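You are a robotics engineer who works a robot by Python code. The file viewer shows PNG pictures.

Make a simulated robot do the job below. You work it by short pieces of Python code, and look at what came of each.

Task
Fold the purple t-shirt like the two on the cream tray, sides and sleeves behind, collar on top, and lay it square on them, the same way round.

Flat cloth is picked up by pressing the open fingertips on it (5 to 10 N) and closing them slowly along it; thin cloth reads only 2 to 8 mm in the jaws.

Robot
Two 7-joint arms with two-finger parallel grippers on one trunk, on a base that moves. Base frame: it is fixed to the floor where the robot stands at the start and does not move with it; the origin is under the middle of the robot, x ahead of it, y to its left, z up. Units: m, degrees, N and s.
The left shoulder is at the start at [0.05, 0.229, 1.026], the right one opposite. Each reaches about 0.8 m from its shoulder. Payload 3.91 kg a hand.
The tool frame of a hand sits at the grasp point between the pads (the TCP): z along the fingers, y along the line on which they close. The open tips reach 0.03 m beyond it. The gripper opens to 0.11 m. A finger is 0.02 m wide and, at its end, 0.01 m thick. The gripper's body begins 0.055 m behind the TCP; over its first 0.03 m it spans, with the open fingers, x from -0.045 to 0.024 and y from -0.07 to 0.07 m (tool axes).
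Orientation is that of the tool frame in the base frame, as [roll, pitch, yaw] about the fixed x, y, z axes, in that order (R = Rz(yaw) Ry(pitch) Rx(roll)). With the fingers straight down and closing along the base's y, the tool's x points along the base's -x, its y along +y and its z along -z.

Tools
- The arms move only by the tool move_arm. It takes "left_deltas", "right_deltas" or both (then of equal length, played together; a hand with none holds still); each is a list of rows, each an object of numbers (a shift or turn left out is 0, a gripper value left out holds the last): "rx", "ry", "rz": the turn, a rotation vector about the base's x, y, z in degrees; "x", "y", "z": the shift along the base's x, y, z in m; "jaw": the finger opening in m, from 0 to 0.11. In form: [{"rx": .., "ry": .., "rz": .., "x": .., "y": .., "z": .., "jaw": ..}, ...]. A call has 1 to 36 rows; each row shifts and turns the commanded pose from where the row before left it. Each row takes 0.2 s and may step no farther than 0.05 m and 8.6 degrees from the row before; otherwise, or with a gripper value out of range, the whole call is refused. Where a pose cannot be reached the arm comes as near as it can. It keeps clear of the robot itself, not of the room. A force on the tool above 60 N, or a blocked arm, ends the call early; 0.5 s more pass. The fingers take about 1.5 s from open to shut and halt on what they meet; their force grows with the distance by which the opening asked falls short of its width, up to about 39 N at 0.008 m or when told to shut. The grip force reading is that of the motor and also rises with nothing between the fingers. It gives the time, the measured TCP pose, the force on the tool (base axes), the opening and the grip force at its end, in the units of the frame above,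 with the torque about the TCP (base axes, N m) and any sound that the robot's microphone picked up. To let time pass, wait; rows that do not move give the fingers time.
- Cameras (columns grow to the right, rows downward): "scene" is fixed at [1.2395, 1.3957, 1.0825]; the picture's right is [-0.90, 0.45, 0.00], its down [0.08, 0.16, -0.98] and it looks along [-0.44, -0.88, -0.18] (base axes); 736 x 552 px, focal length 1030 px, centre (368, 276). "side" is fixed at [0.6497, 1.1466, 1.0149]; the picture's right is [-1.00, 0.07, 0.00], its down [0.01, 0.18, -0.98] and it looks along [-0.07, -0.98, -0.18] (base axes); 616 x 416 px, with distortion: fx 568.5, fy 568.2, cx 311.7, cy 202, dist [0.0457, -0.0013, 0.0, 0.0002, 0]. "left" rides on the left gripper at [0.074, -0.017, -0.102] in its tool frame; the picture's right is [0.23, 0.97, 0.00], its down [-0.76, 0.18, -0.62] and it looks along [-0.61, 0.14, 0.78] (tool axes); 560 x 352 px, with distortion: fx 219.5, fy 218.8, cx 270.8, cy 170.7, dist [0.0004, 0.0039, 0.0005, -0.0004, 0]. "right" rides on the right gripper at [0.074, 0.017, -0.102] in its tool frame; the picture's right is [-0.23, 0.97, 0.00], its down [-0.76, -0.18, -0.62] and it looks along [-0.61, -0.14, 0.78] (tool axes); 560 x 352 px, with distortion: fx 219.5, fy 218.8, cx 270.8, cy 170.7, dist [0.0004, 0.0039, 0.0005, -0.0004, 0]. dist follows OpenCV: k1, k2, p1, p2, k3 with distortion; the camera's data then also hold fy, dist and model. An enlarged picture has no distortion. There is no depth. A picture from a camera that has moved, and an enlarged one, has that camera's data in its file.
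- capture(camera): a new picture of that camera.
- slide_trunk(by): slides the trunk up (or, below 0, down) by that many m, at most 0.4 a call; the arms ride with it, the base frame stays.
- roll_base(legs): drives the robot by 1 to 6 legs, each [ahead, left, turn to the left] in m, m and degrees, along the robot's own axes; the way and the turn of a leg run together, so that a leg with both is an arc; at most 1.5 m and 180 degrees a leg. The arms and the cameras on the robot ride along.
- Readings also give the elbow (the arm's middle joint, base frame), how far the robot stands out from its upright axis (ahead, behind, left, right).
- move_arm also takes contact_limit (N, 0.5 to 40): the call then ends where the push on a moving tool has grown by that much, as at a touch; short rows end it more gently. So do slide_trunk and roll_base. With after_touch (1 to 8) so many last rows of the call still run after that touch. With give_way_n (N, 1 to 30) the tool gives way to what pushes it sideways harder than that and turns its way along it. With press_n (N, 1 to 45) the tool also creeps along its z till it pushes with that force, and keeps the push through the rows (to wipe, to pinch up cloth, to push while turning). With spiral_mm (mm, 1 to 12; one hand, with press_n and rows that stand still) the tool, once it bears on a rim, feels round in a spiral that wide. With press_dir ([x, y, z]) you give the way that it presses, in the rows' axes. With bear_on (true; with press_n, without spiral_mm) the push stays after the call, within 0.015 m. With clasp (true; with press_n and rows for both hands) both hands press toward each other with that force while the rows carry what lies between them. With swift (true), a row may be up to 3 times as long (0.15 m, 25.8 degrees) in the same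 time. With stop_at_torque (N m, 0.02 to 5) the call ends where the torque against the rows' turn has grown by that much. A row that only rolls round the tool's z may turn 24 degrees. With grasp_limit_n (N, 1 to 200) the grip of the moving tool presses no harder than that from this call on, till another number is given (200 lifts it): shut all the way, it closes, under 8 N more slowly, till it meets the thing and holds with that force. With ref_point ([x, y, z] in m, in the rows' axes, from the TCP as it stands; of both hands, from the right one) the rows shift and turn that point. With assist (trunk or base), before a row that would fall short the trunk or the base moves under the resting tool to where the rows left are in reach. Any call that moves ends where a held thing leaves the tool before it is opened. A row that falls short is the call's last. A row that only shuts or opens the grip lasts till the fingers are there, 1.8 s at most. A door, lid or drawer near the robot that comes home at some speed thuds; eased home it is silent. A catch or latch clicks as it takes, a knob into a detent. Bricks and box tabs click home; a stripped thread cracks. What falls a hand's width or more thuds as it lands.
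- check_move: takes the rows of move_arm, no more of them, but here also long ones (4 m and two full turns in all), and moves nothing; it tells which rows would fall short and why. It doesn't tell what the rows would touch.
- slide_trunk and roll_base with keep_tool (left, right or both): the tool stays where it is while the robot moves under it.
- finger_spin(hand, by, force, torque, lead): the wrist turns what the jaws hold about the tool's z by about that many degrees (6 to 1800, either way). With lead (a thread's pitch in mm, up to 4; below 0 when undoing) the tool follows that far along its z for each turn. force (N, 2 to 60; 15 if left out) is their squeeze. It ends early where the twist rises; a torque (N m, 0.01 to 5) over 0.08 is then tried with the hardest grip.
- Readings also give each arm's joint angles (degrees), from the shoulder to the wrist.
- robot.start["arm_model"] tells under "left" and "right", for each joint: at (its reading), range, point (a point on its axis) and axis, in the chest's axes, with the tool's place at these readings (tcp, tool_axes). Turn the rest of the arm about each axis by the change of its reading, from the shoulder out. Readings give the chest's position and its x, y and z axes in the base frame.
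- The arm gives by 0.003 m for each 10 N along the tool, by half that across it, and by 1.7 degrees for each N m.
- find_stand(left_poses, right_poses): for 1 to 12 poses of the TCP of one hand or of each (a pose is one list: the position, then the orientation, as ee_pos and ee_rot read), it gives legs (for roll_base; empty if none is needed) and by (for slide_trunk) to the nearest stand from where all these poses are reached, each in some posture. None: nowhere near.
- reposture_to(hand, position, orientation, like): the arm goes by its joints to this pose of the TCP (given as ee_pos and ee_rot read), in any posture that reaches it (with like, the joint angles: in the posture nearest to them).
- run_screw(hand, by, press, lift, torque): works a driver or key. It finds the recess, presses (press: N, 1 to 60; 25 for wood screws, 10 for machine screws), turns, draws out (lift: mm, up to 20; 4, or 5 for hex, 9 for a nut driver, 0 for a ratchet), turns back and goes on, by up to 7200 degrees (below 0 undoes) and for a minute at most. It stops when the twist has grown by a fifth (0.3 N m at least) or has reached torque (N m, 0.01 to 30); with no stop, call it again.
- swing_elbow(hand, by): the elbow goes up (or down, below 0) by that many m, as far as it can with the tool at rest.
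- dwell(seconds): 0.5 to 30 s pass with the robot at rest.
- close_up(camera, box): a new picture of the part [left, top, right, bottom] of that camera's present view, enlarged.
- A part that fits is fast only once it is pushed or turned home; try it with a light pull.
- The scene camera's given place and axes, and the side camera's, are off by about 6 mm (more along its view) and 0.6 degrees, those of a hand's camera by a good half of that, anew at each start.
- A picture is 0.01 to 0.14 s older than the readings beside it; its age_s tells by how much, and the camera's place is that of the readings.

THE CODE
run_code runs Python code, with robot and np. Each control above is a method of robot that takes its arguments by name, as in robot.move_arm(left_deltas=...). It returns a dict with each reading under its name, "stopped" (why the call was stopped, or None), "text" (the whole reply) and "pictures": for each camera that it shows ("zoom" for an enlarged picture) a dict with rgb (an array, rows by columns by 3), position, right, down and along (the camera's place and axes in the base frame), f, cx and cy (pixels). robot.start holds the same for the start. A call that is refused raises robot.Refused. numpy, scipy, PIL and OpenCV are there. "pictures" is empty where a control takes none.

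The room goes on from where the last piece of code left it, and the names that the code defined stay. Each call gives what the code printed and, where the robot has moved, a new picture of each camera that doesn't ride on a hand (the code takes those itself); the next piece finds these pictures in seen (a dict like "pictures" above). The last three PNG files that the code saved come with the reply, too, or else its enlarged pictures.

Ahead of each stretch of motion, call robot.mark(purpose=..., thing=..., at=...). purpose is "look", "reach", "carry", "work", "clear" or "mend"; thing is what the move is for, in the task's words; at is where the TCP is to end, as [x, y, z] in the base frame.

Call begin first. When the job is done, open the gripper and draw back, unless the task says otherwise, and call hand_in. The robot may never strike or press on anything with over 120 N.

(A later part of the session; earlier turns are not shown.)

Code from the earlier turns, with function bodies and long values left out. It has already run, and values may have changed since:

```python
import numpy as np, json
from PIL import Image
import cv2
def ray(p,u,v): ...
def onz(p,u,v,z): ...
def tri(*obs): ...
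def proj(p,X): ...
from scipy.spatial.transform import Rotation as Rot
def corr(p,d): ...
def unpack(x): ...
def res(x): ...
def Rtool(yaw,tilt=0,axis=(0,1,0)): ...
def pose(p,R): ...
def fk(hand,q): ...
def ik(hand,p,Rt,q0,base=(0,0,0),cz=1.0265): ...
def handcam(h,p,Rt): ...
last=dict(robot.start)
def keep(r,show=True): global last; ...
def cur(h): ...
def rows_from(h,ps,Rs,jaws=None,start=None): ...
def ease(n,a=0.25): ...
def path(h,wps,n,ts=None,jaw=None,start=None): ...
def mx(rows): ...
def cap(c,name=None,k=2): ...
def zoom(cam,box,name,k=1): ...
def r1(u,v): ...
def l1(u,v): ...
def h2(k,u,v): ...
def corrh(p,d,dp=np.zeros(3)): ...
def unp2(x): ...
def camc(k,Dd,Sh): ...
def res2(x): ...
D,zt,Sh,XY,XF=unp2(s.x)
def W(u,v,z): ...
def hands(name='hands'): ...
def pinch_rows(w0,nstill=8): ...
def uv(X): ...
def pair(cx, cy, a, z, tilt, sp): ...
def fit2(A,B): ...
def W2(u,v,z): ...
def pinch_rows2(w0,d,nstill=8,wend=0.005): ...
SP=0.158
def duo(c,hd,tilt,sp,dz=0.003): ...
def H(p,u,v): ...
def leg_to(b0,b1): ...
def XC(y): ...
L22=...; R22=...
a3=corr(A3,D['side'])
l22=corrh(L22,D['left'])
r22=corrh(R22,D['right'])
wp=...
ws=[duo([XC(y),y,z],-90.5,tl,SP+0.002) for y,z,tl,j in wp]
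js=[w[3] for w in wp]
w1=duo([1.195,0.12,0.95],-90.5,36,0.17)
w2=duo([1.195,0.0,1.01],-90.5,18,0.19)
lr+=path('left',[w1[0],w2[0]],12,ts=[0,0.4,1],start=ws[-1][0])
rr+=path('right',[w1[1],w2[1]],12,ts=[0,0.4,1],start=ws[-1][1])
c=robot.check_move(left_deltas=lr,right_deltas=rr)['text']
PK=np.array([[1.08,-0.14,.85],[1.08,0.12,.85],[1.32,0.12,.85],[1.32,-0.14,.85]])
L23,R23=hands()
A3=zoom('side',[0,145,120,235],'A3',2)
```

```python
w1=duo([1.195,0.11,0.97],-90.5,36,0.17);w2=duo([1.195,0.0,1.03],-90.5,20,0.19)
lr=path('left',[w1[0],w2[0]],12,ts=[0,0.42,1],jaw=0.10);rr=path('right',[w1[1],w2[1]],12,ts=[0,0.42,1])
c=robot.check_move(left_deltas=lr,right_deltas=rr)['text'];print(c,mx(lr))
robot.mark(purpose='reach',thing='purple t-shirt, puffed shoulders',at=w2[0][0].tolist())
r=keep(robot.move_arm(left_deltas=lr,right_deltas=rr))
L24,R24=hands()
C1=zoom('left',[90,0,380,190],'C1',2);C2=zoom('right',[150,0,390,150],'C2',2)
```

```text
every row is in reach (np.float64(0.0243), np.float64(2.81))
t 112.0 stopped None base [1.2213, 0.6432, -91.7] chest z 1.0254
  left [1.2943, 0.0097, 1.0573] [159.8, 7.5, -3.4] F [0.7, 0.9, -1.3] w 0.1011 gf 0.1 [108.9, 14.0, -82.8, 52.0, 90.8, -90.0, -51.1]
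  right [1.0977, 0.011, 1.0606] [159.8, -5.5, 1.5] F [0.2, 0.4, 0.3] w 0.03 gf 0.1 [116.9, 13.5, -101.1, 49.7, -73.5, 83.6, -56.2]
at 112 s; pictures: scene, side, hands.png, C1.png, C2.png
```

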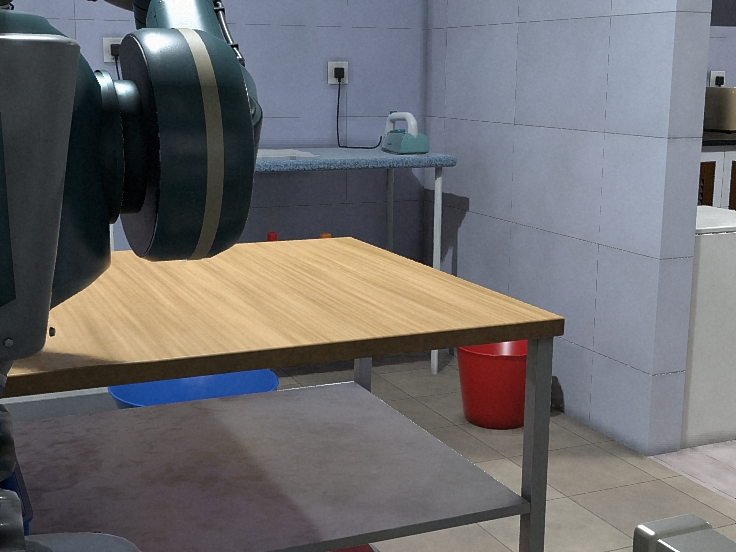

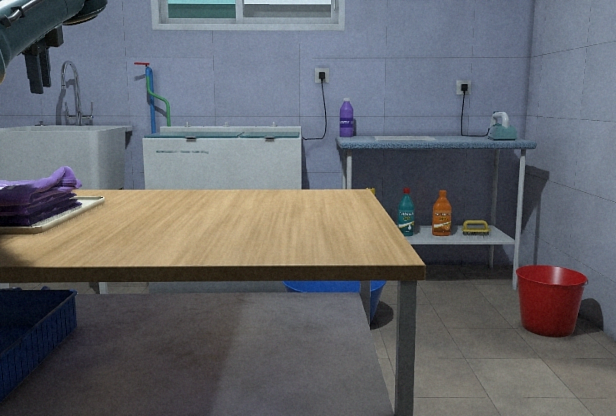

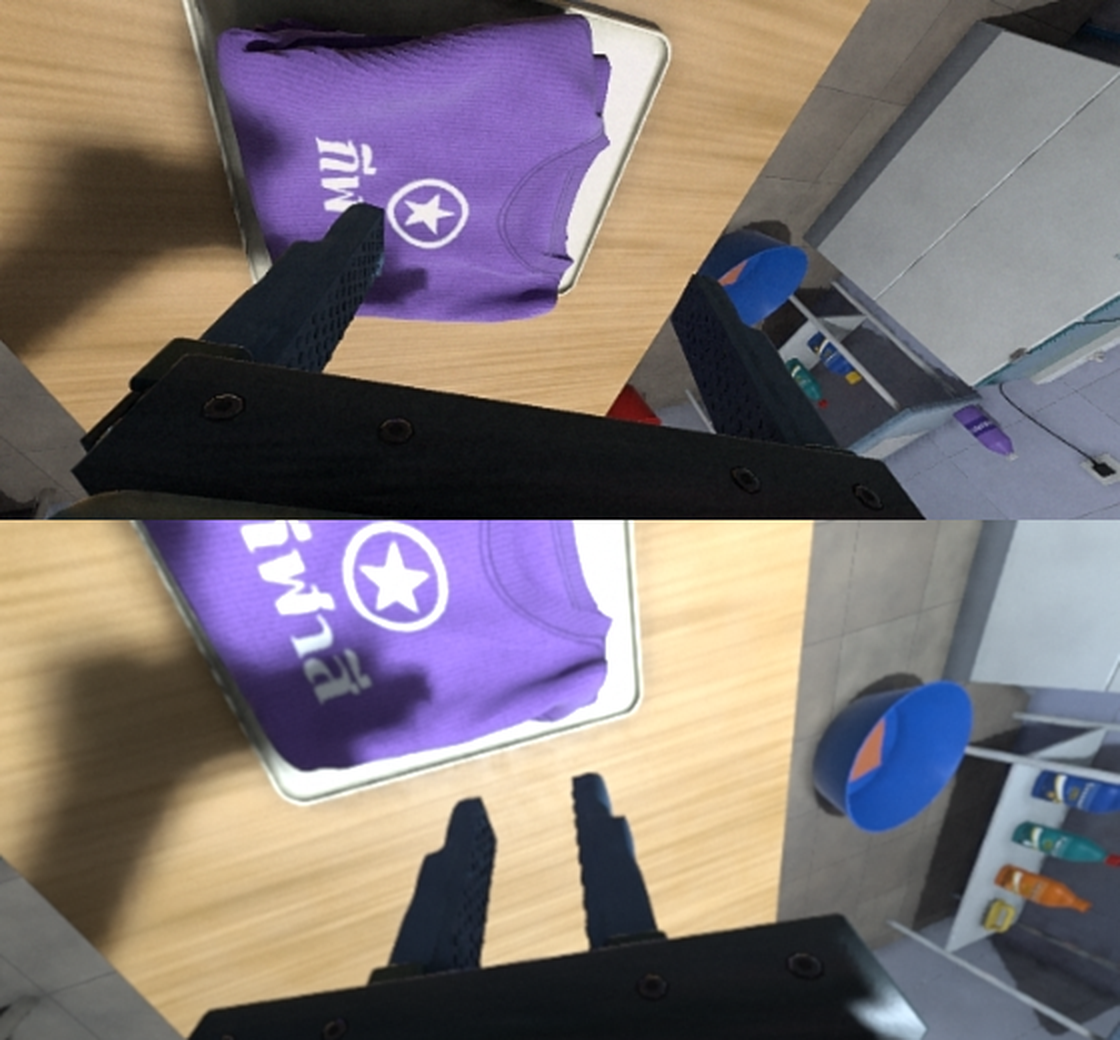

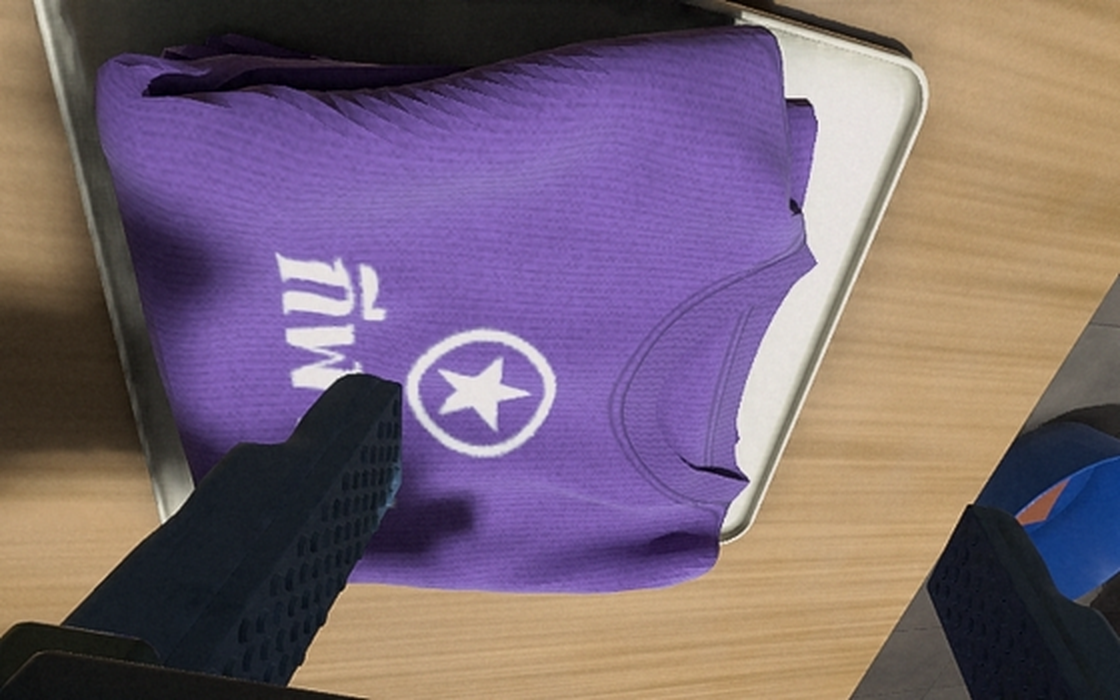

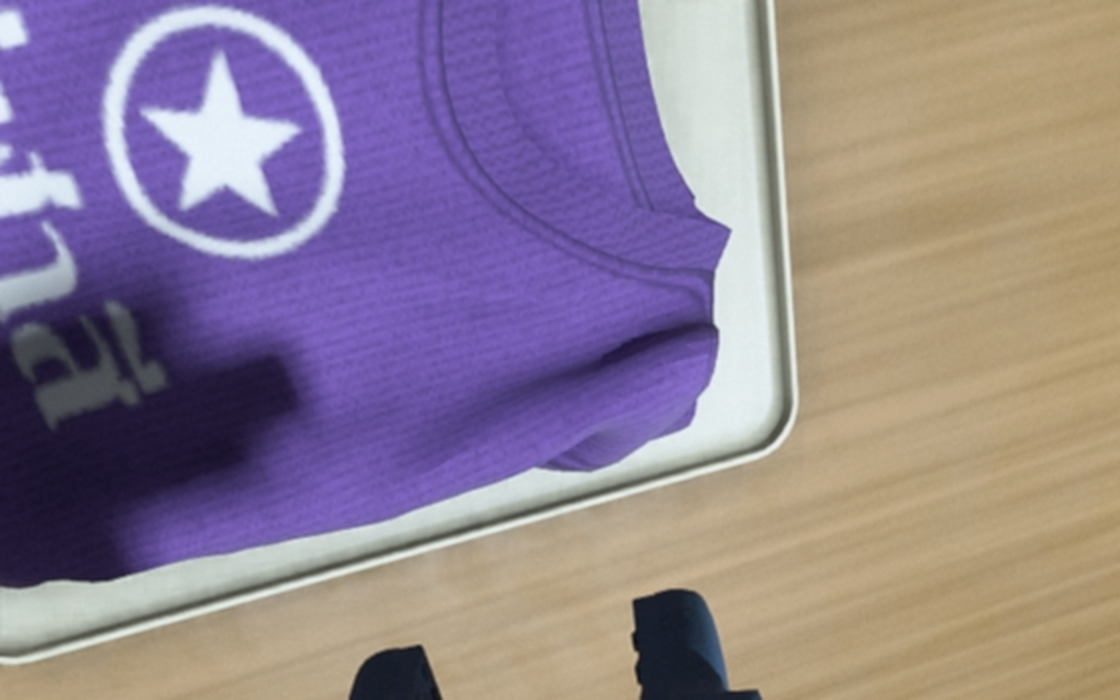

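```python
c1=corrh(C1,D['left']);c2=corrh(C2,D['right']);l23=corrh(L23,D['left']);r23=corrh(R23,D['right']);l24=corrh(L24,D['left']);r24=corrh(R24,D['right']);a3=corr(A3,D['side'])
print('star',tri(H(c1,484,393),H(c2,222,137),(r23,626/2,(549-520)/2)))
print('col -x',tri(H(c1,750,480),H(c2,731,231)))
print('col +x',onz(*H(c1,817,266),0.83))
print('+x shoulder',tri(H(c1,765,28),(l23,742/2,32/2),(l22,657/2,22/2)))
print('+x fold corner',tri(H(c1,112,58),(l23,545/2,133/2)),onz(*H(c1,112,58),0.838))
print('+x hem corner',onz(*H(c1,812,102),0.825))
print('puff top',tri(H(c2,705,340),H(a3,645,198),(r23,768/2,(645-520)/2)))
print('-x fold corner',tri((r24,300/2,(768-520)/2),(r23,522/2,(783-520)/2),H(a3,335,500)))
print('-x hem corner',tri(H(c2,693,425),H(a3,810,370)))
print('-x bulge',tri(H(c2,595,468),H(a3,760,360)))
for z in(0.84,0.85): print(z,'+x edge',[onz(*H(c1,u,v),z)[:2] for u,v in[(260,85),(400,82),(500,60),(620,38),(760,27)]])
print('-x edge',[onz(*H(c2,u,v),0.84)[:2] for u,v in[(20,587),(230,550),(400,515),(530,468)]])
print('fold edge',[onz(*H(c1,u,v),0.835)[:2] for u,v in[(98,80),(125,240),(160,370),(195,480)]])
def ortho(p,z,name=None):
    xs=np.arange(1.02,1.37,0.0004);ys=np.arange(0.17,-0.21,-0.0004);X,Y=np.meshgrid(xs,ys)
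    q_,_=proj(p,np.stack([X.ravel(),Y.ravel(),np.full(X.size,z)],1));im=cv2.remap(p['rgb'],q_[:,0].reshape(X.shape).astype('f4'),q_[:,1].reshape(X.shape).astype('f4'),cv2.INTER_LINEAR)
    ol=np.array([[1.098,0.108],[1.289,0.106],[1.29,-0.112],[1.246,-0.134],[1.141,-0.133],[1.092,-0.107]])
    cv2.polylines(im,[np.stack([(ol[:,0]-1.02)/0.0004,(0.17-ol[:,1])/0.0004],1).astype('i4')],True,(255,255,0),1);return im
Image.fromarray(ortho(c1,0.84)).save('a.png')
```

```text
star (array([1.1873, 0.0066, 0.8405]), [0.0012, 0.0016, 0.0023])
col -x (array([ 1.1302, -0.1366,  0.8293]), [0.0003, 0.0003])
col +x [ 1.2461 -0.1342  0.83  ]
+x shoulder (array([ 1.3221, -0.0888,  0.8219]), [0.0008, 0.0006, 0.0013])
+x fold corner (array([1.2932, 0.108 , 0.8427]), [0.0007, 0.0007]) [1.2911 0.109  0.838 ]
+x hem corner [ 1.3041 -0.113   0.825 ]
puff top (array([ 1.1083, -0.1052,  0.8692]), [0.0004, 0.0006, 0.0007])
-x fold corner (array([1.0971, 0.1096, 0.8348]), [0.0038, 0.002, 0.0046])
-x hem corner (array([ 1.0757, -0.1137,  0.827 ]), [0.0007, 0.0007])
-x bulge (array([ 1.0739, -0.0737,  0.8349]), [0.0002, 0.0002])
0.84 +x edge [array([1.2899, 0.0727]), array([1.2958, 0.0338]), array([1.3055, 0.0043]), array([ 1.3165, -0.0326]), array([ 1.3261, -0.0788])]
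0.85 +x edge [array([1.2929, 0.0721]), array([1.2986, 0.0346]), array([1.308, 0.006]), array([ 1.3186, -0.0296]), array([ 1.3279, -0.0743])]
-x edge [array([1.0969, 0.1077]), array([1.0878, 0.0477]), array([ 1.0814, -0.0056]), array([ 1.0823, -0.0506])]
fold edge [array([1.2843, 0.1144]), array([1.2393, 0.1191]), array([1.193 , 0.1198]), array([1.1433, 0.1188])]
at 112 s; pictures: a.png
```

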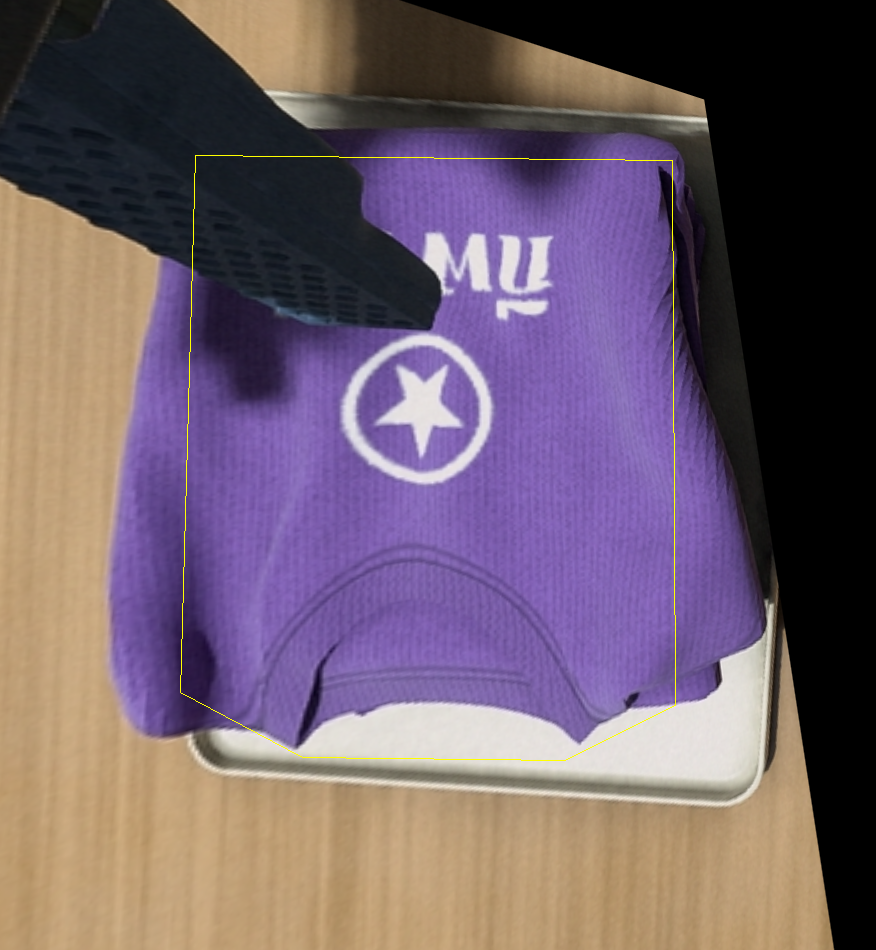

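```python
ZO={'left':0.002,'right':0.005}
def spat(h,tip,a,p,w):
    sg=1 if h=='right' else -1;a=np.radians(a);p=np.radians(p)
    z=np.array([sg*np.cos(a)*np.cos(p),-np.sin(a)*np.cos(p),-np.sin(p)]);x=np.array([np.sin(a),sg*np.cos(a),0]);y=np.cross(z,x)
    return np.array(tip,float)+[0,0,ZO[h]]-0.03*z+(w/2+0.005)*y,Rot.from_matrix(np.array([x,y,z]).T)
WJ=0.07;AA=33;PP=15
B2=(1.2201,0.6411,-91.7)
for h,tips in(('left',[(1.35,-0.06,0.825),(1.26,-0.06,0.838),(1.26,-0.125,0.838)]),('right',[(1.05,-0.075,0.838),(1.125,-0.075,0.838),(1.125,-0.135,0.838)])):
    q0=np.array(last[h+'_joint angles'])
    for p_ in(55,35): q0=ik(h,*spat(h,np.array(tips[0])+[0,0,0.08],45,p_,WJ),q0,B2)[0]
    for t_ in tips:
        for a_ in(33,45):
            w=spat(h,t_,a_,PP,WJ);q1,e1,e2=ik(h,*w,q0,B2);print(h,t_,a_,np.round(w[0],3),np.round(q1),round(e1,1))
    w=spat(h,tips[1],AA,PP,WJ)
    print(w[0]+w[1].apply([[x,-0.07,z] for x in(-0.045,0.024) for z in(-0.055,-0.085)]+[[0.074,0,-0.102]]))
```

```text
left (1.35, -0.06, 0.825) 33 [ 1.366 -0.05   0.873] [  59.   32.  -46.   60.  115.  -46. -154.] 0.0
left (1.35, -0.06, 0.825) 45 [ 1.363 -0.047  0.873] [  59.   38.  -56.   73.  103.  -26. -131.] 0.0
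left (1.26, -0.06, 0.838) 33 [ 1.276 -0.05   0.886] [  62.   25.  -53.   62.  107.  -37. -143.] 0.0
left (1.26, -0.06, 0.838) 45 [ 1.273 -0.047  0.886] [  67.   31.  -68.   74.   83.  -19. -104.] 0.0
left (1.26, -0.125, 0.838) 33 [ 1.276 -0.115  0.886] [  74.    8.  -45.   22.  115.  -49. -167.] 0.0
left (1.26, -0.125, 0.838) 45 [ 1.273 -0.112  0.886] [  68.   17.  -56.   47.  102.  -28. -138.] 0.0
[[ 1.3109  0.0267  0.833 ]
 [ 1.3352  0.0425  0.8408]
 [ 1.3484 -0.0312  0.833 ]
 [ 1.3727 -0.0154  0.8408]
 [ 1.3986 -0.0583  0.9128]]
right (1.05, -0.075, 0.838) 33 [ 1.034 -0.065  0.889] [  71.   29.  -61.   44.  -47.   50. -165.] 0.0
right (1.05, -0.075, 0.838) 45 [ 1.037 -0.062  0.889] [  69.   35.  -66.   62.  -56.   29. -147.] 0.0
right (1.125, -0.075, 0.838) 33 [ 1.109 -0.065  0.889] [  70.   24.  -63.   50.  -51.   41. -159.] 0.0
right (1.125, -0.075, 0.838) 45 [ 1.112 -0.062  0.889] [  72.   30.  -74.   64.  -64.   20. -135.] 0.0
right (1.125, -0.135, 0.838) 33 [ 1.109 -0.125  0.889] [  75.    4.  -18.   16.  -90.   57. -170.] 15.7
right (1.125, -0.135, 0.838) 45 [ 1.112 -0.122  0.889] [  74.   14.  -64.   33.  -53.   33. -158.] 0.0
[[ 1.0251 -0.0638  0.836 ]
 [ 1.0008 -0.048   0.8438]
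 [ 1.0627 -0.0059  0.836 ]
 [ 1.0384  0.0099  0.8438]
 [ 1.0671  0.0509  0.9158]]
at 112 s; pictures: none, as the robot has not moved
```

```python
AH={'left':36,'right':42};T0={'left':np.array([1.352,-0.060,0.826]),'right':np.array([1.048,-0.072,0.838])}
rw={}
for h in('left','right'):
    rw[h]=path(h,[spat(h,T0[h]+[0,0.02,0.11],55,48,WJ),spat(h,T0[h]+[0,0,0.035],AH[h],26,WJ),spat(h,T0[h],AH[h],PP,WJ)],20,ts=[0,0.42,0.8,1],jaw=WJ)
c=robot.check_move(left_deltas=rw['left'],right_deltas=rw['right'])['text'];print(c,mx(rw['left']),mx(rw['right']))
if c.startswith('every'):
    robot.mark(purpose='reach',thing='purple t-shirt, spread shoulder folds',at=spat('left',T0['left'],AH['left'],PP,WJ)[0].tolist())
    r=keep(robot.move_arm(left_deltas=rw['left'],right_deltas=rw['right']))
    L25,R25=hands()
    A3=zoom('side',[0,135,140,235],'A3',2)
```

```text
every row is in reach (np.float64(0.0165), np.float64(5.49)) (np.float64(0.0166), np.float64(5.71))
t 116.5 stopped None base [1.2213, 0.6432, -91.7] chest z 1.0254
  left [1.3671, -0.0496, 0.8749] [104.7, -0.1, -54.0] F [2.1, 2.8, -4.7] w 0.0714 gf 0.1 [60.4, 35.0, -52.6, 63.4, 118.5, -38.4, -151.5]
  right [1.0336, -0.0596, 0.8901] [105.2, -0.4, 48.0] F [0.5, 1.0, 0.3] w 0.0711 gf 0.1 [68.3, 34.9, -63.7, 59.4, -53.5, 34.1, -151.6]
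at 117 s; pictures: scene, side, hands.png, A3.png
```

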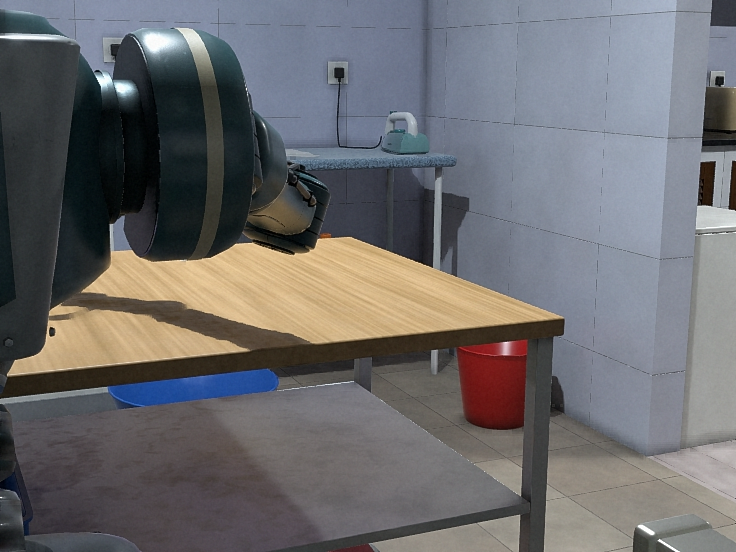

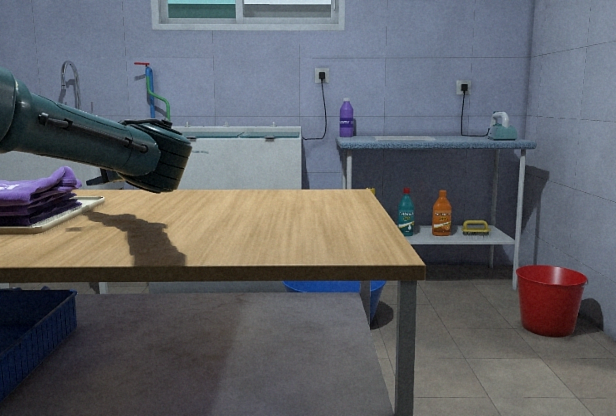

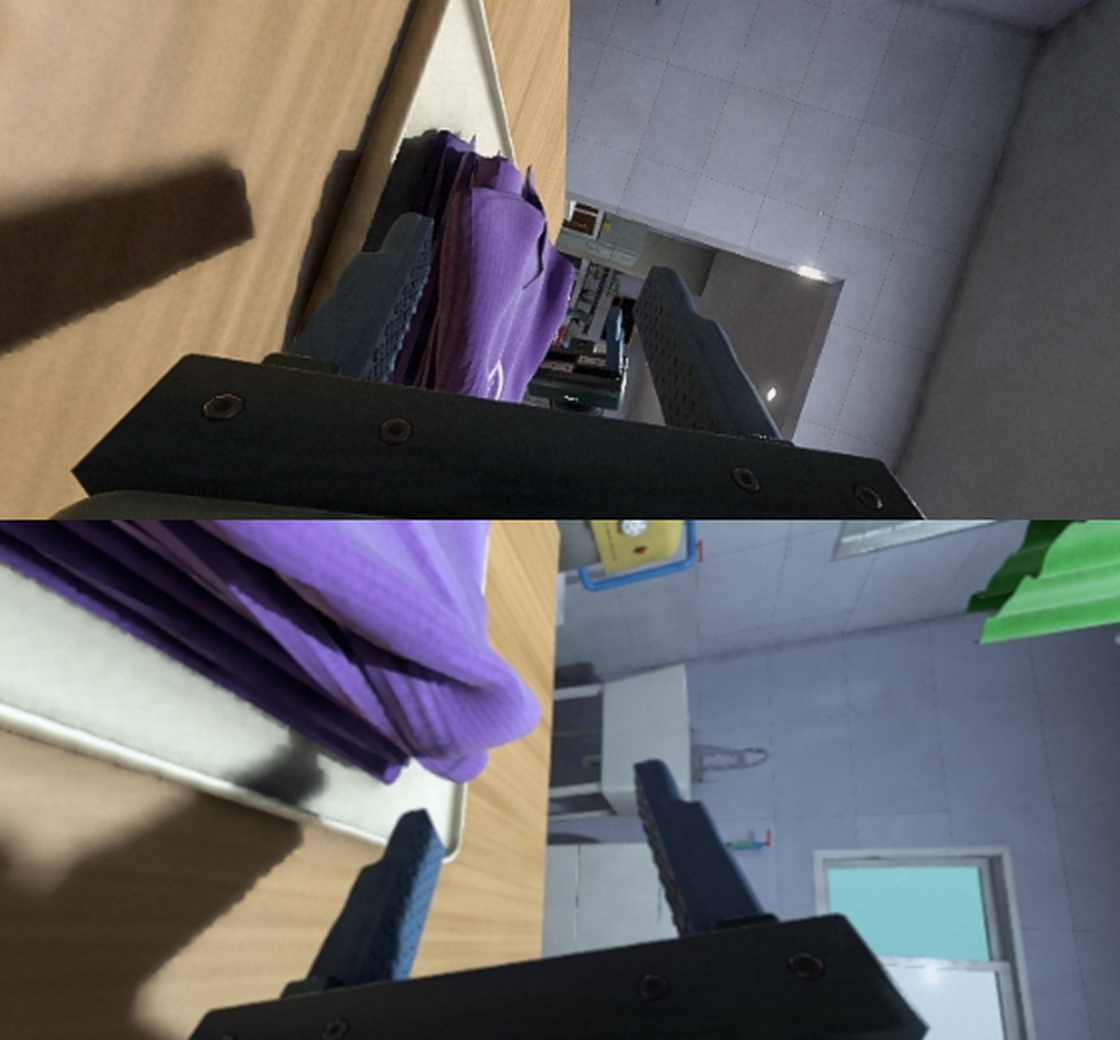

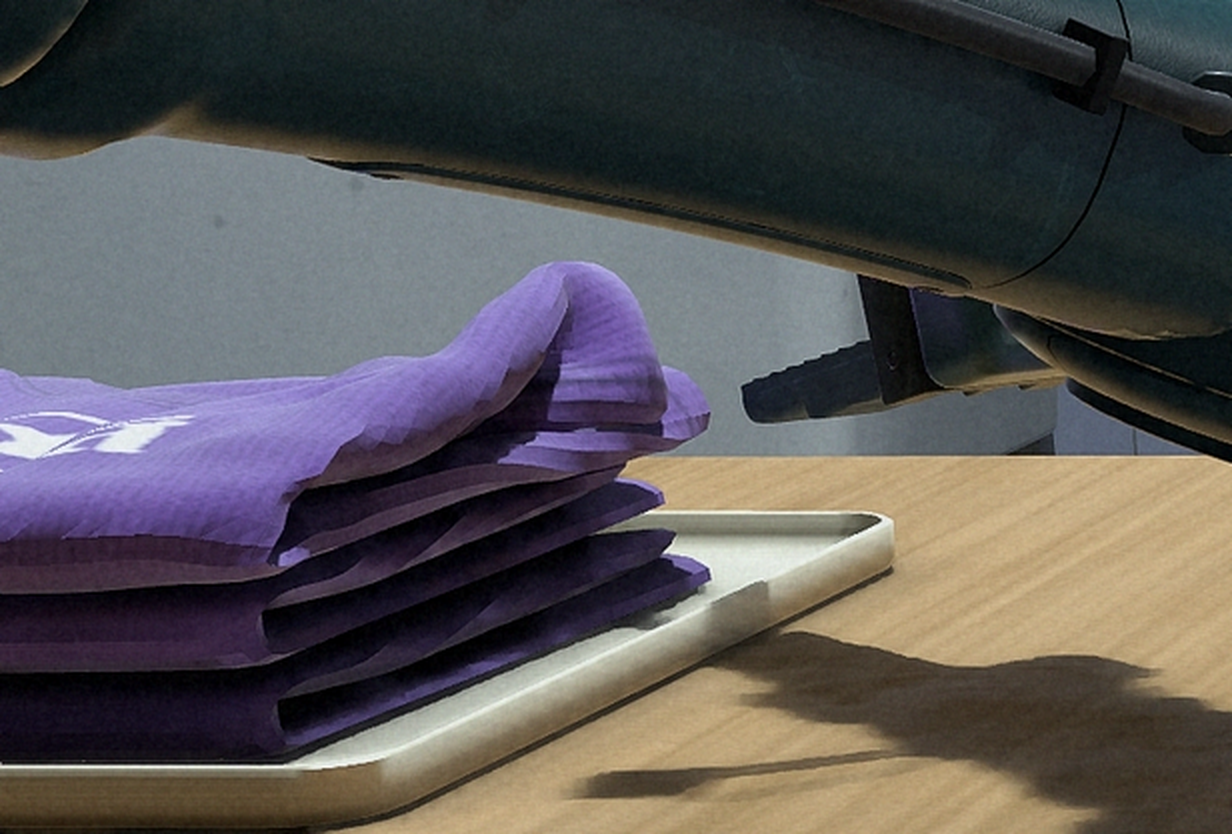

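```python
C1=zoom('left',[170,50,330,200],'C1',2);C2=zoom('right',[90,20,290,180],'C2',2)
l25=corrh(L25,D['left']);r25=corrh(R25,D['right'])
print('+x corner',tri((l25,472/2,190/2),H(c1,765,28),(l23,742/2,32/2)))
print('+x hem corner',tri((l25,478/2,158/2),H(c1,812,102)))
for z in(0.815,0.825,0.835): print(z,np.round(proj(l25,[[1.323,y,z] for y in(-0.088,-0.06,-0.03)])[0]*2).tolist())
```

```text
+x corner (array([ 1.3228, -0.0876,  0.8256]), [0.0037, 0.0008, 0.0032])
+x hem corner (array([ 1.3033, -0.1109,  0.822 ]), [0.0033, 0.0033])
0.815 [[437.0, 181.0], [415.0, 249.0], [391.0, 322.0]]
0.825 [[461.0, 189.0], [438.0, 257.0], [414.0, 330.0]]
0.835 [[485.0, 197.0], [462.0, 265.0], [438.0, 338.0]]
at 117 s; pictures: C1.png, C2.png
```

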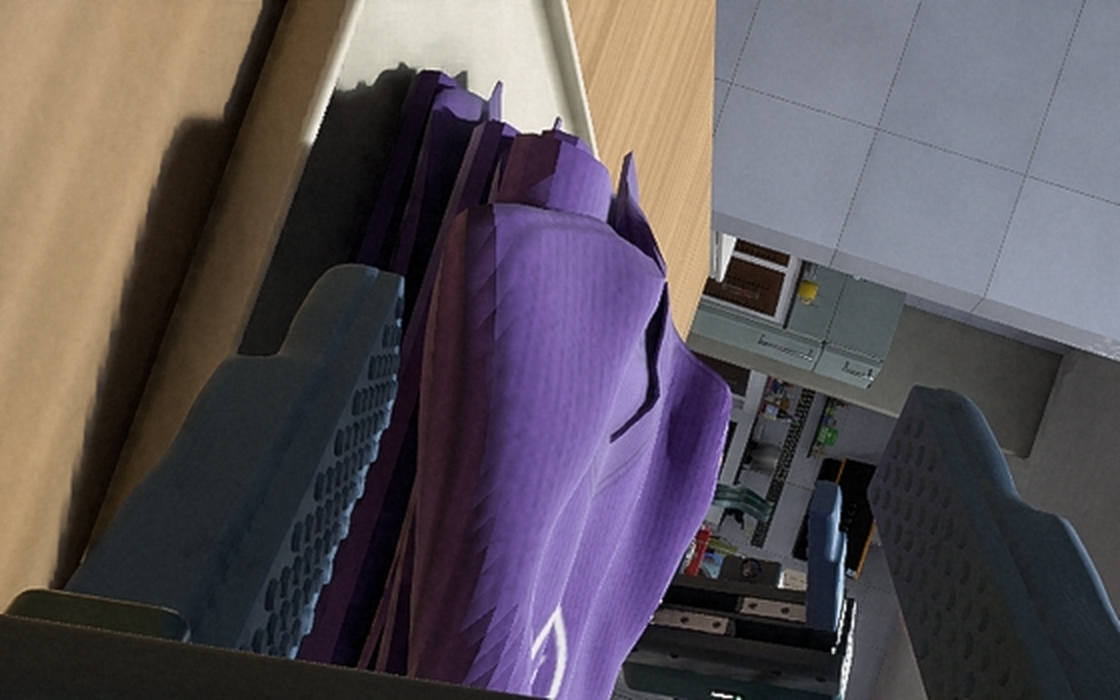

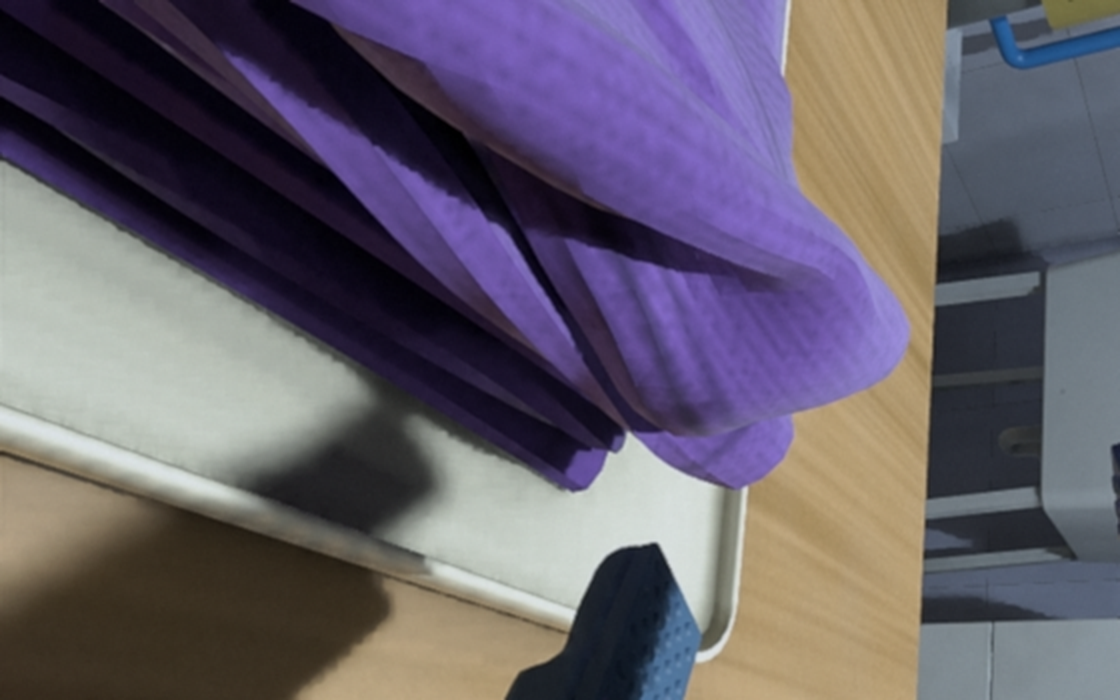

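```python
TP={'left':[(1.325,-0.061,0.827),(1.298,-0.062,0.838),(1.262,-0.062,0.840)],'right':[(1.072,-0.064,0.837),(1.095,-0.062,0.838),(1.127,-0.062,0.839)]}
for h in TP: rw[h]=path(h,[spat(h,t_,AH[h],PP,WJ) for t_ in TP[h]],14,ts=[0,0.3,0.6,1])
c=robot.check_move(left_deltas=rw['left'],right_deltas=rw['right'])['text'];print(c)
robot.mark(purpose='mend',thing='purple t-shirt, tuck the spread shoulder folds in',at=spat('left',TP['left'][-1],AH['left'],PP,WJ)[0].tolist())
r=keep(robot.move_arm(left_deltas=rw['left'],right_deltas=rw['right'],contact_limit=4))
L26,R26=hands()
A3=zoom('side',[0,135,140,235],'A3',2)
```

```text
every row is in reach
t 120.9 stopped None base [1.2213, 0.6432, -91.7] chest z 1.0259
  left [1.2773, -0.0516, 0.8879] [105.1, 0.1, -53.9] F [2.8, 3.1, -4.5] w 0.0714 gf 0.0 [65.7, 27.9, -61.1, 65.1, 109.8, -29.8, -138.1]
  right [1.1139, -0.0497, 0.8902] [105.1, 0.2, 48.0] F [0.1, 0.7, 0.3] w 0.0711 gf 0.1 [72.3, 31.4, -74.3, 66.7, -59.3, 21.9, -139.4]
at 121 s; pictures: scene, side, hands.png, A3.png
```

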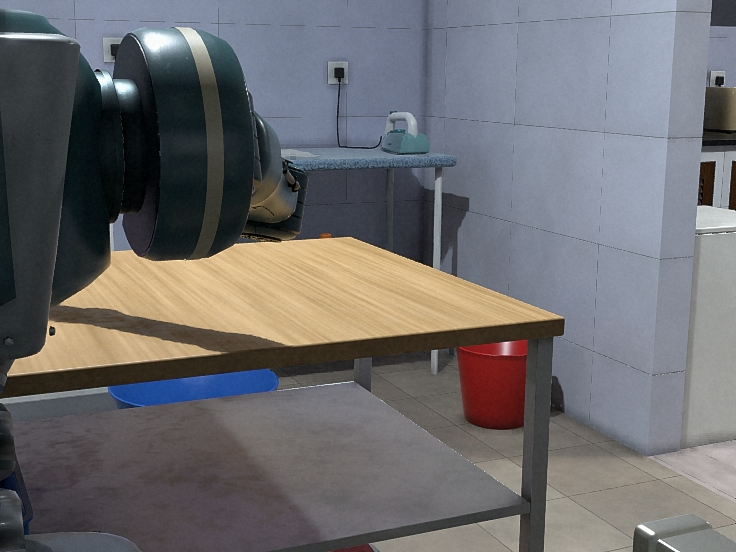

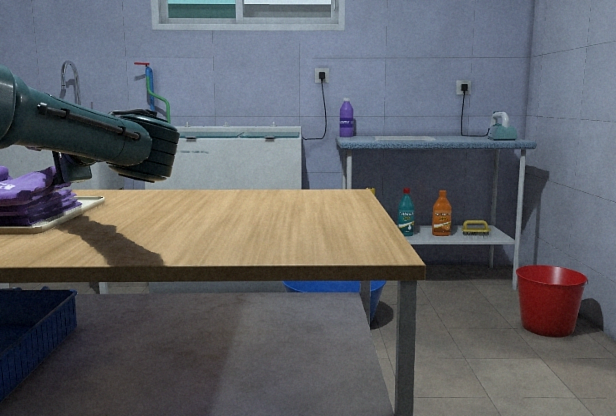

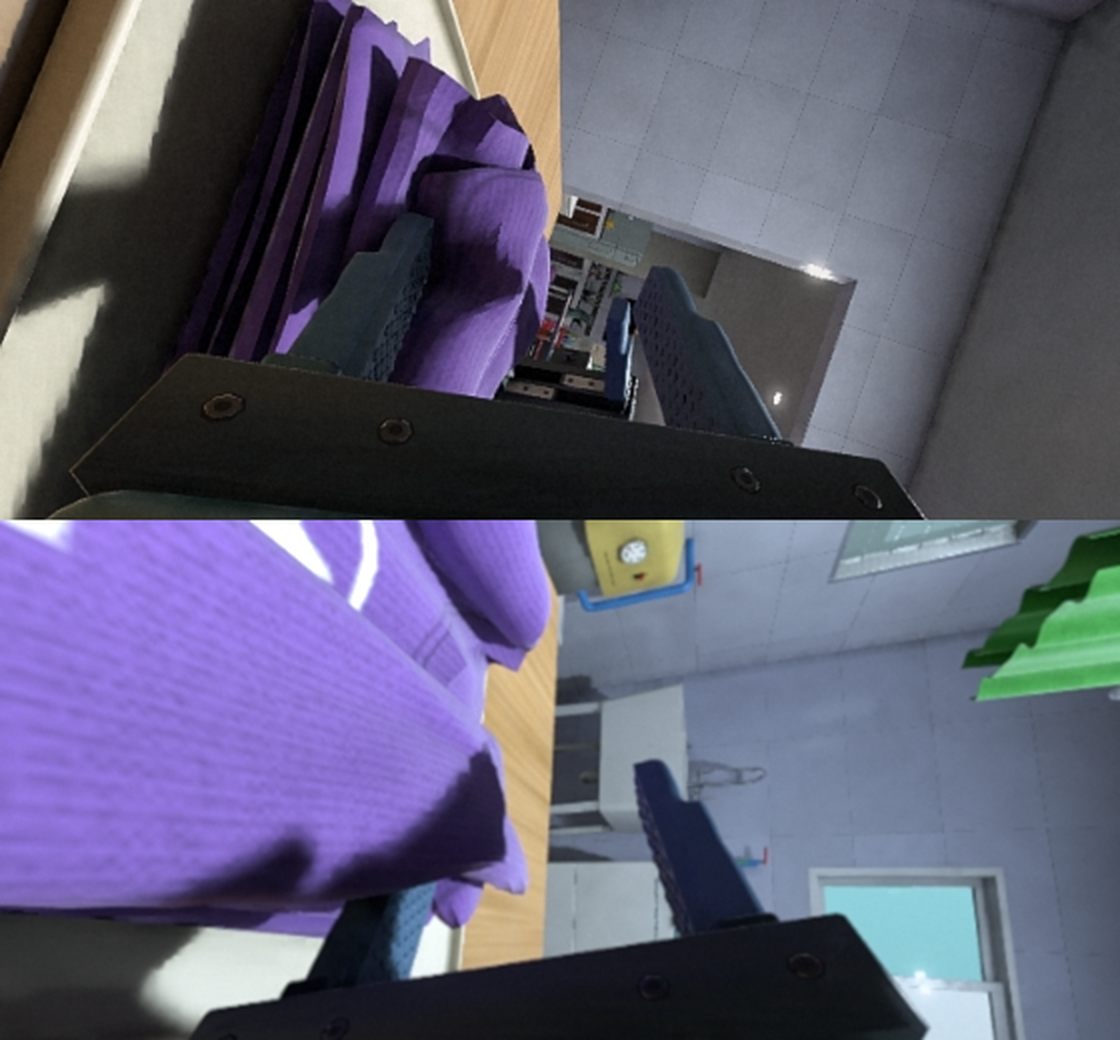

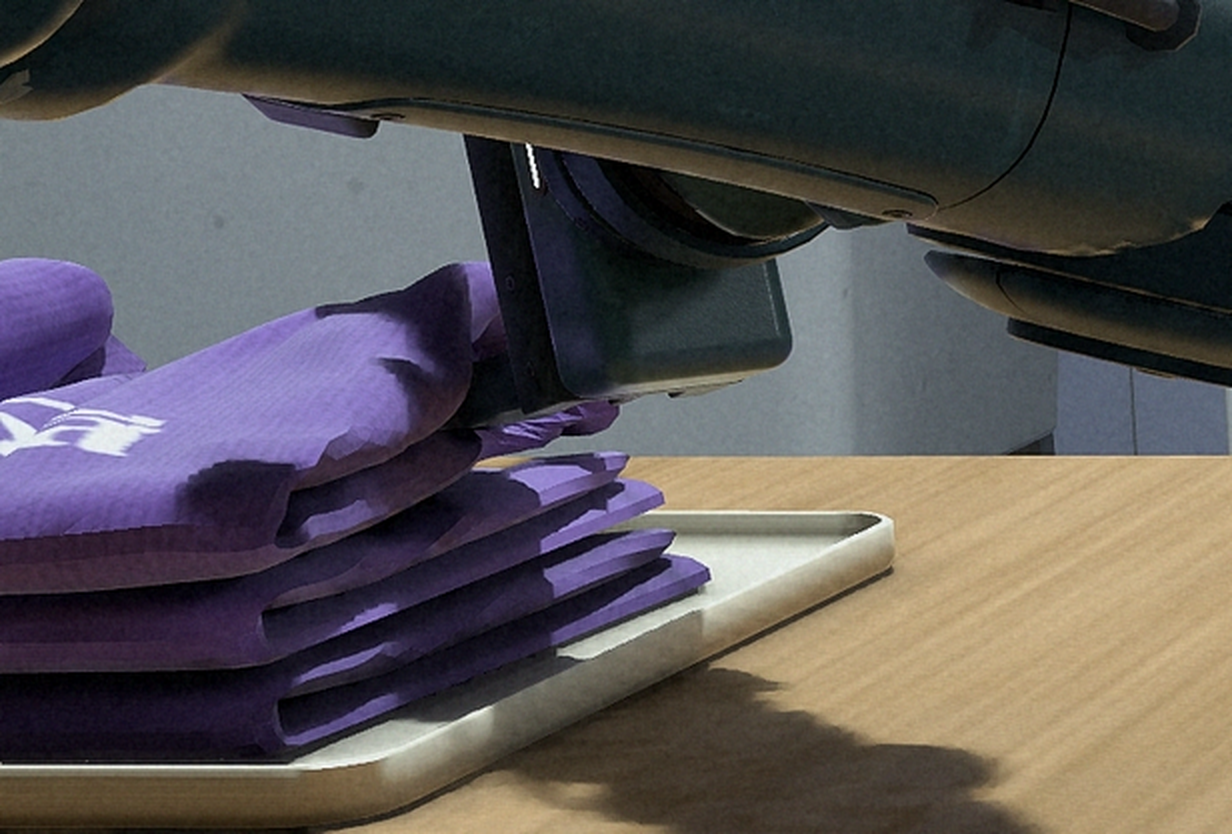

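```python
TP={'left':[(1.300,-0.062,0.838),(1.345,-0.060,0.842)],'right':[(1.090,-0.062,0.838),(1.048,-0.062,0.842)]}
for h in TP: rw[h]=path(h,[spat(h,t_,AH[h],PP,WJ) for t_ in TP[h]],12)
robot.mark(purpose='mend',thing='purple t-shirt, tuck the spread shoulder folds in',at=spat('left',TP['left'][-1],AH['left'],PP,WJ)[0].tolist())
r=keep(robot.move_arm(left_deltas=rw['left'],right_deltas=rw['right']))
L27,R27=hands()
A3=zoom('side',[0,135,140,235],'A3',2)
```

```text
t 123.7 stopped None base [1.2213, 0.6432, -91.7] chest z 1.0266
  left [1.3598, -0.0492, 0.8907] [105.2, 0.1, -54.0] F [1.5, 3.1, -4.3] w 0.0714 gf 0.0 [62.3, 35.3, -53.8, 65.0, 116.3, -38.1, -147.1]
  right [1.0337, -0.0498, 0.8929] [104.6, 0.0, 48.0] F [0.4, 0.9, 0.2] w 0.0711 gf 0.1 [67.5, 37.0, -64.1, 63.5, -53.6, 32.2, -150.6]
at 124 s; pictures: scene, side, hands.png, A3.png
```

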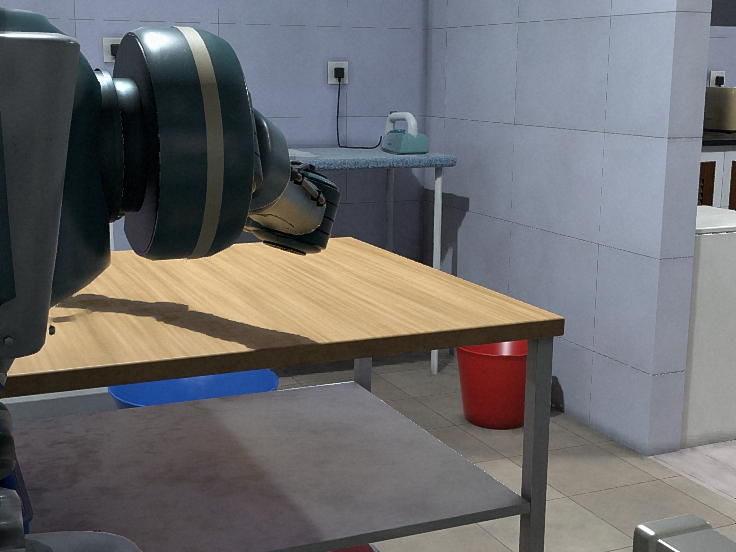

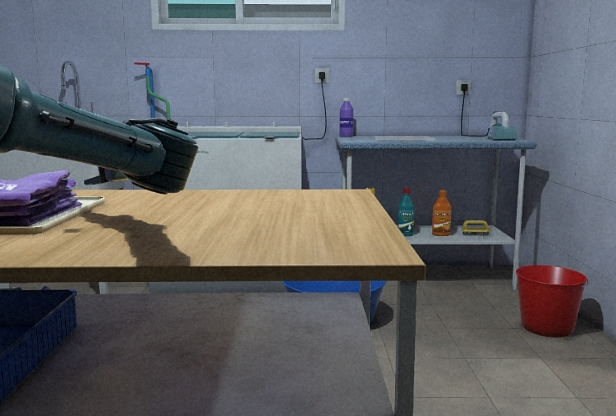

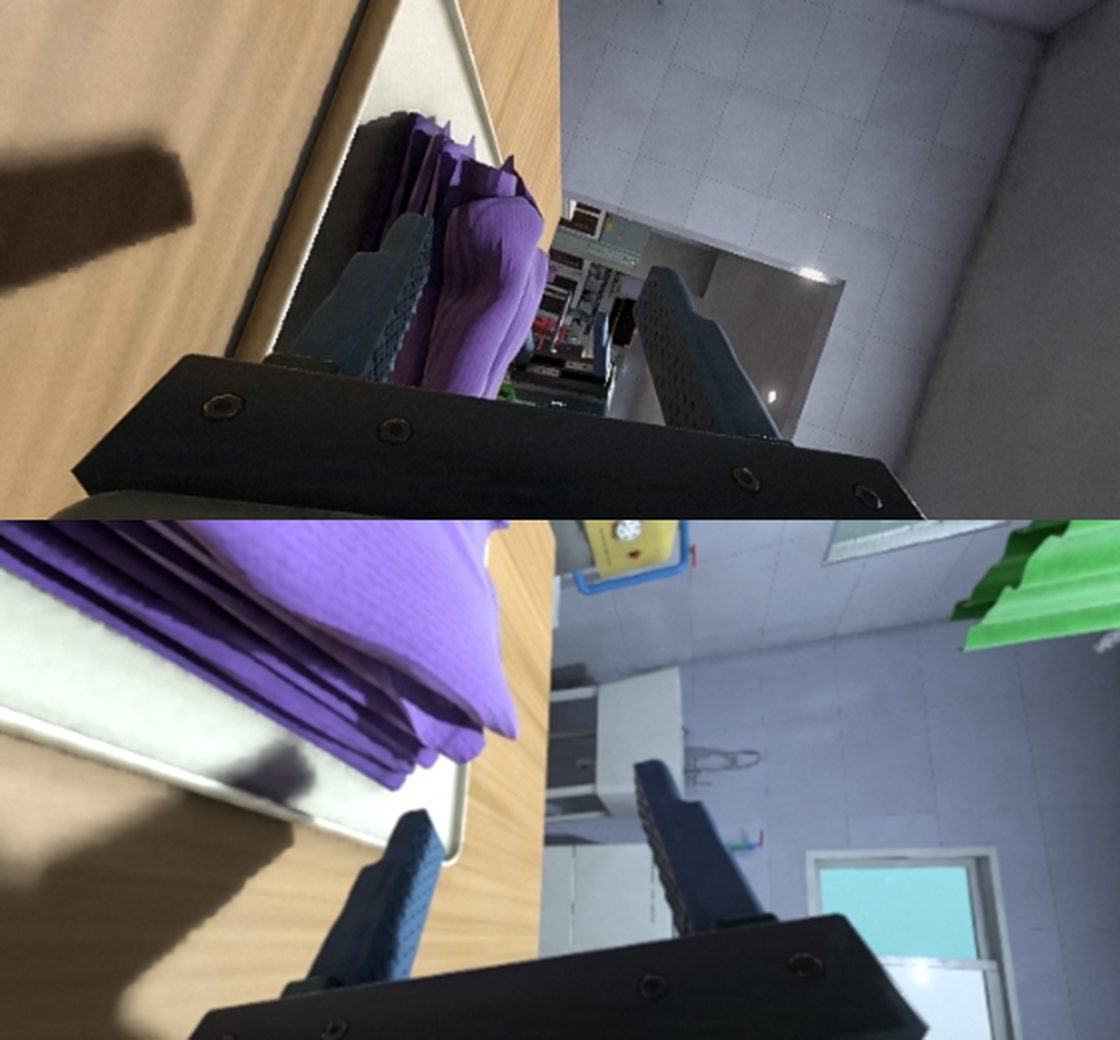

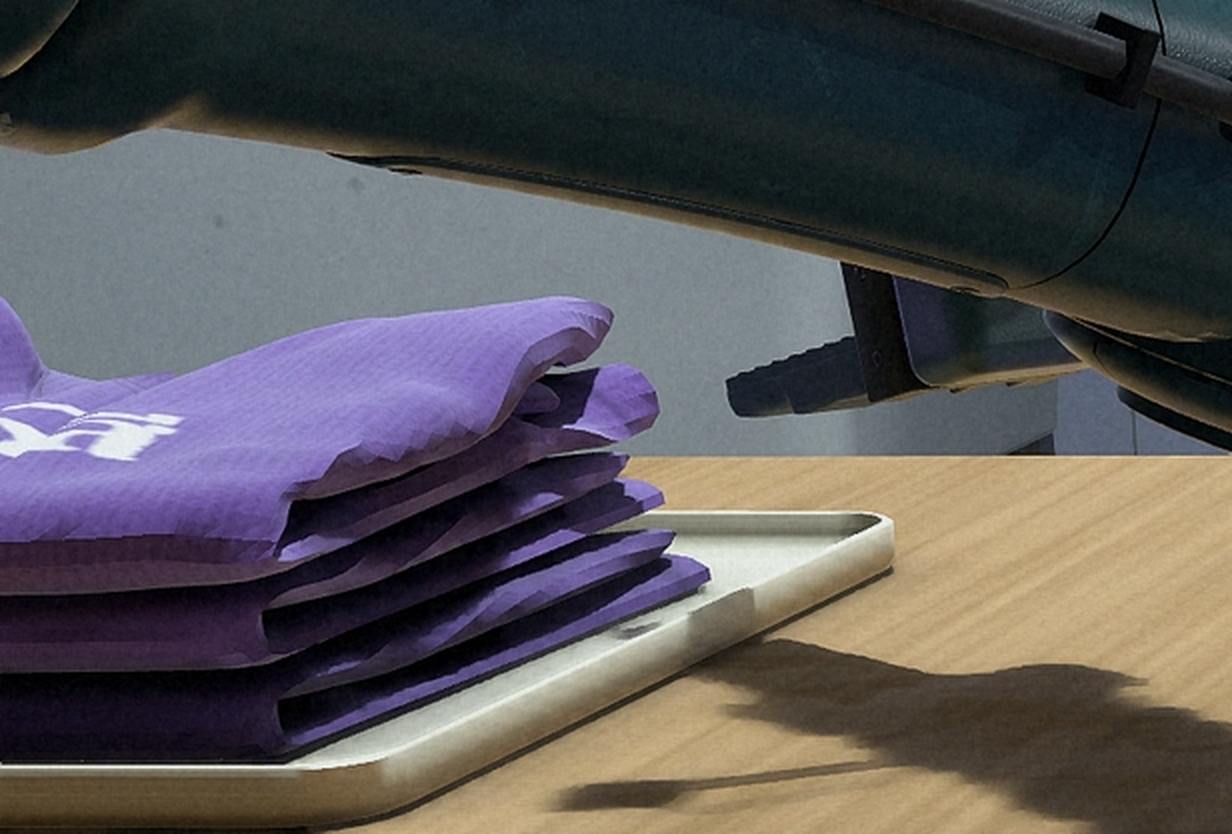

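```python
C1=zoom('left',[170,50,330,200],'C1',2);C2=zoom('right',[90,0,290,160],'C2',2)
l27=corrh(L27,D['left']);r27=corrh(R27,D['right']);a3=corr(A3,D['side'])
print('-x shoulder corner',tri((r27,517/2,(738-520)/2),H(a3,612,318)))
print('-x hem corner',tri((r27,477/2,(757-520)/2),H(a3,658,405)))
o,d=ray(*H(a3,0,298));print('+x hump',[o+d*(y-o[1])/d[1] for y in(-0.07,-0.1)])
o,d=ray(*H(a3,560,296));print('-x hump',[o+d*(y-o[1])/d[1] for y in(-0.07,-0.1)])
```

```text
-x shoulder corner (array([ 1.1068, -0.1263,  0.8522]), [0.0033, 0.0033])
-x hem corner (array([ 1.0993, -0.1303,  0.8281]), [0.0044, 0.0044])
+x hump [array([ 1.2321, -0.07  ,  0.8647]), array([ 1.2466, -0.1   ,  0.8611])]
-x hump [array([ 1.0956, -0.07  ,  0.8641]), array([ 1.1067, -0.1   ,  0.8604])]
at 124 s; pictures: C1.png, C2.png
```

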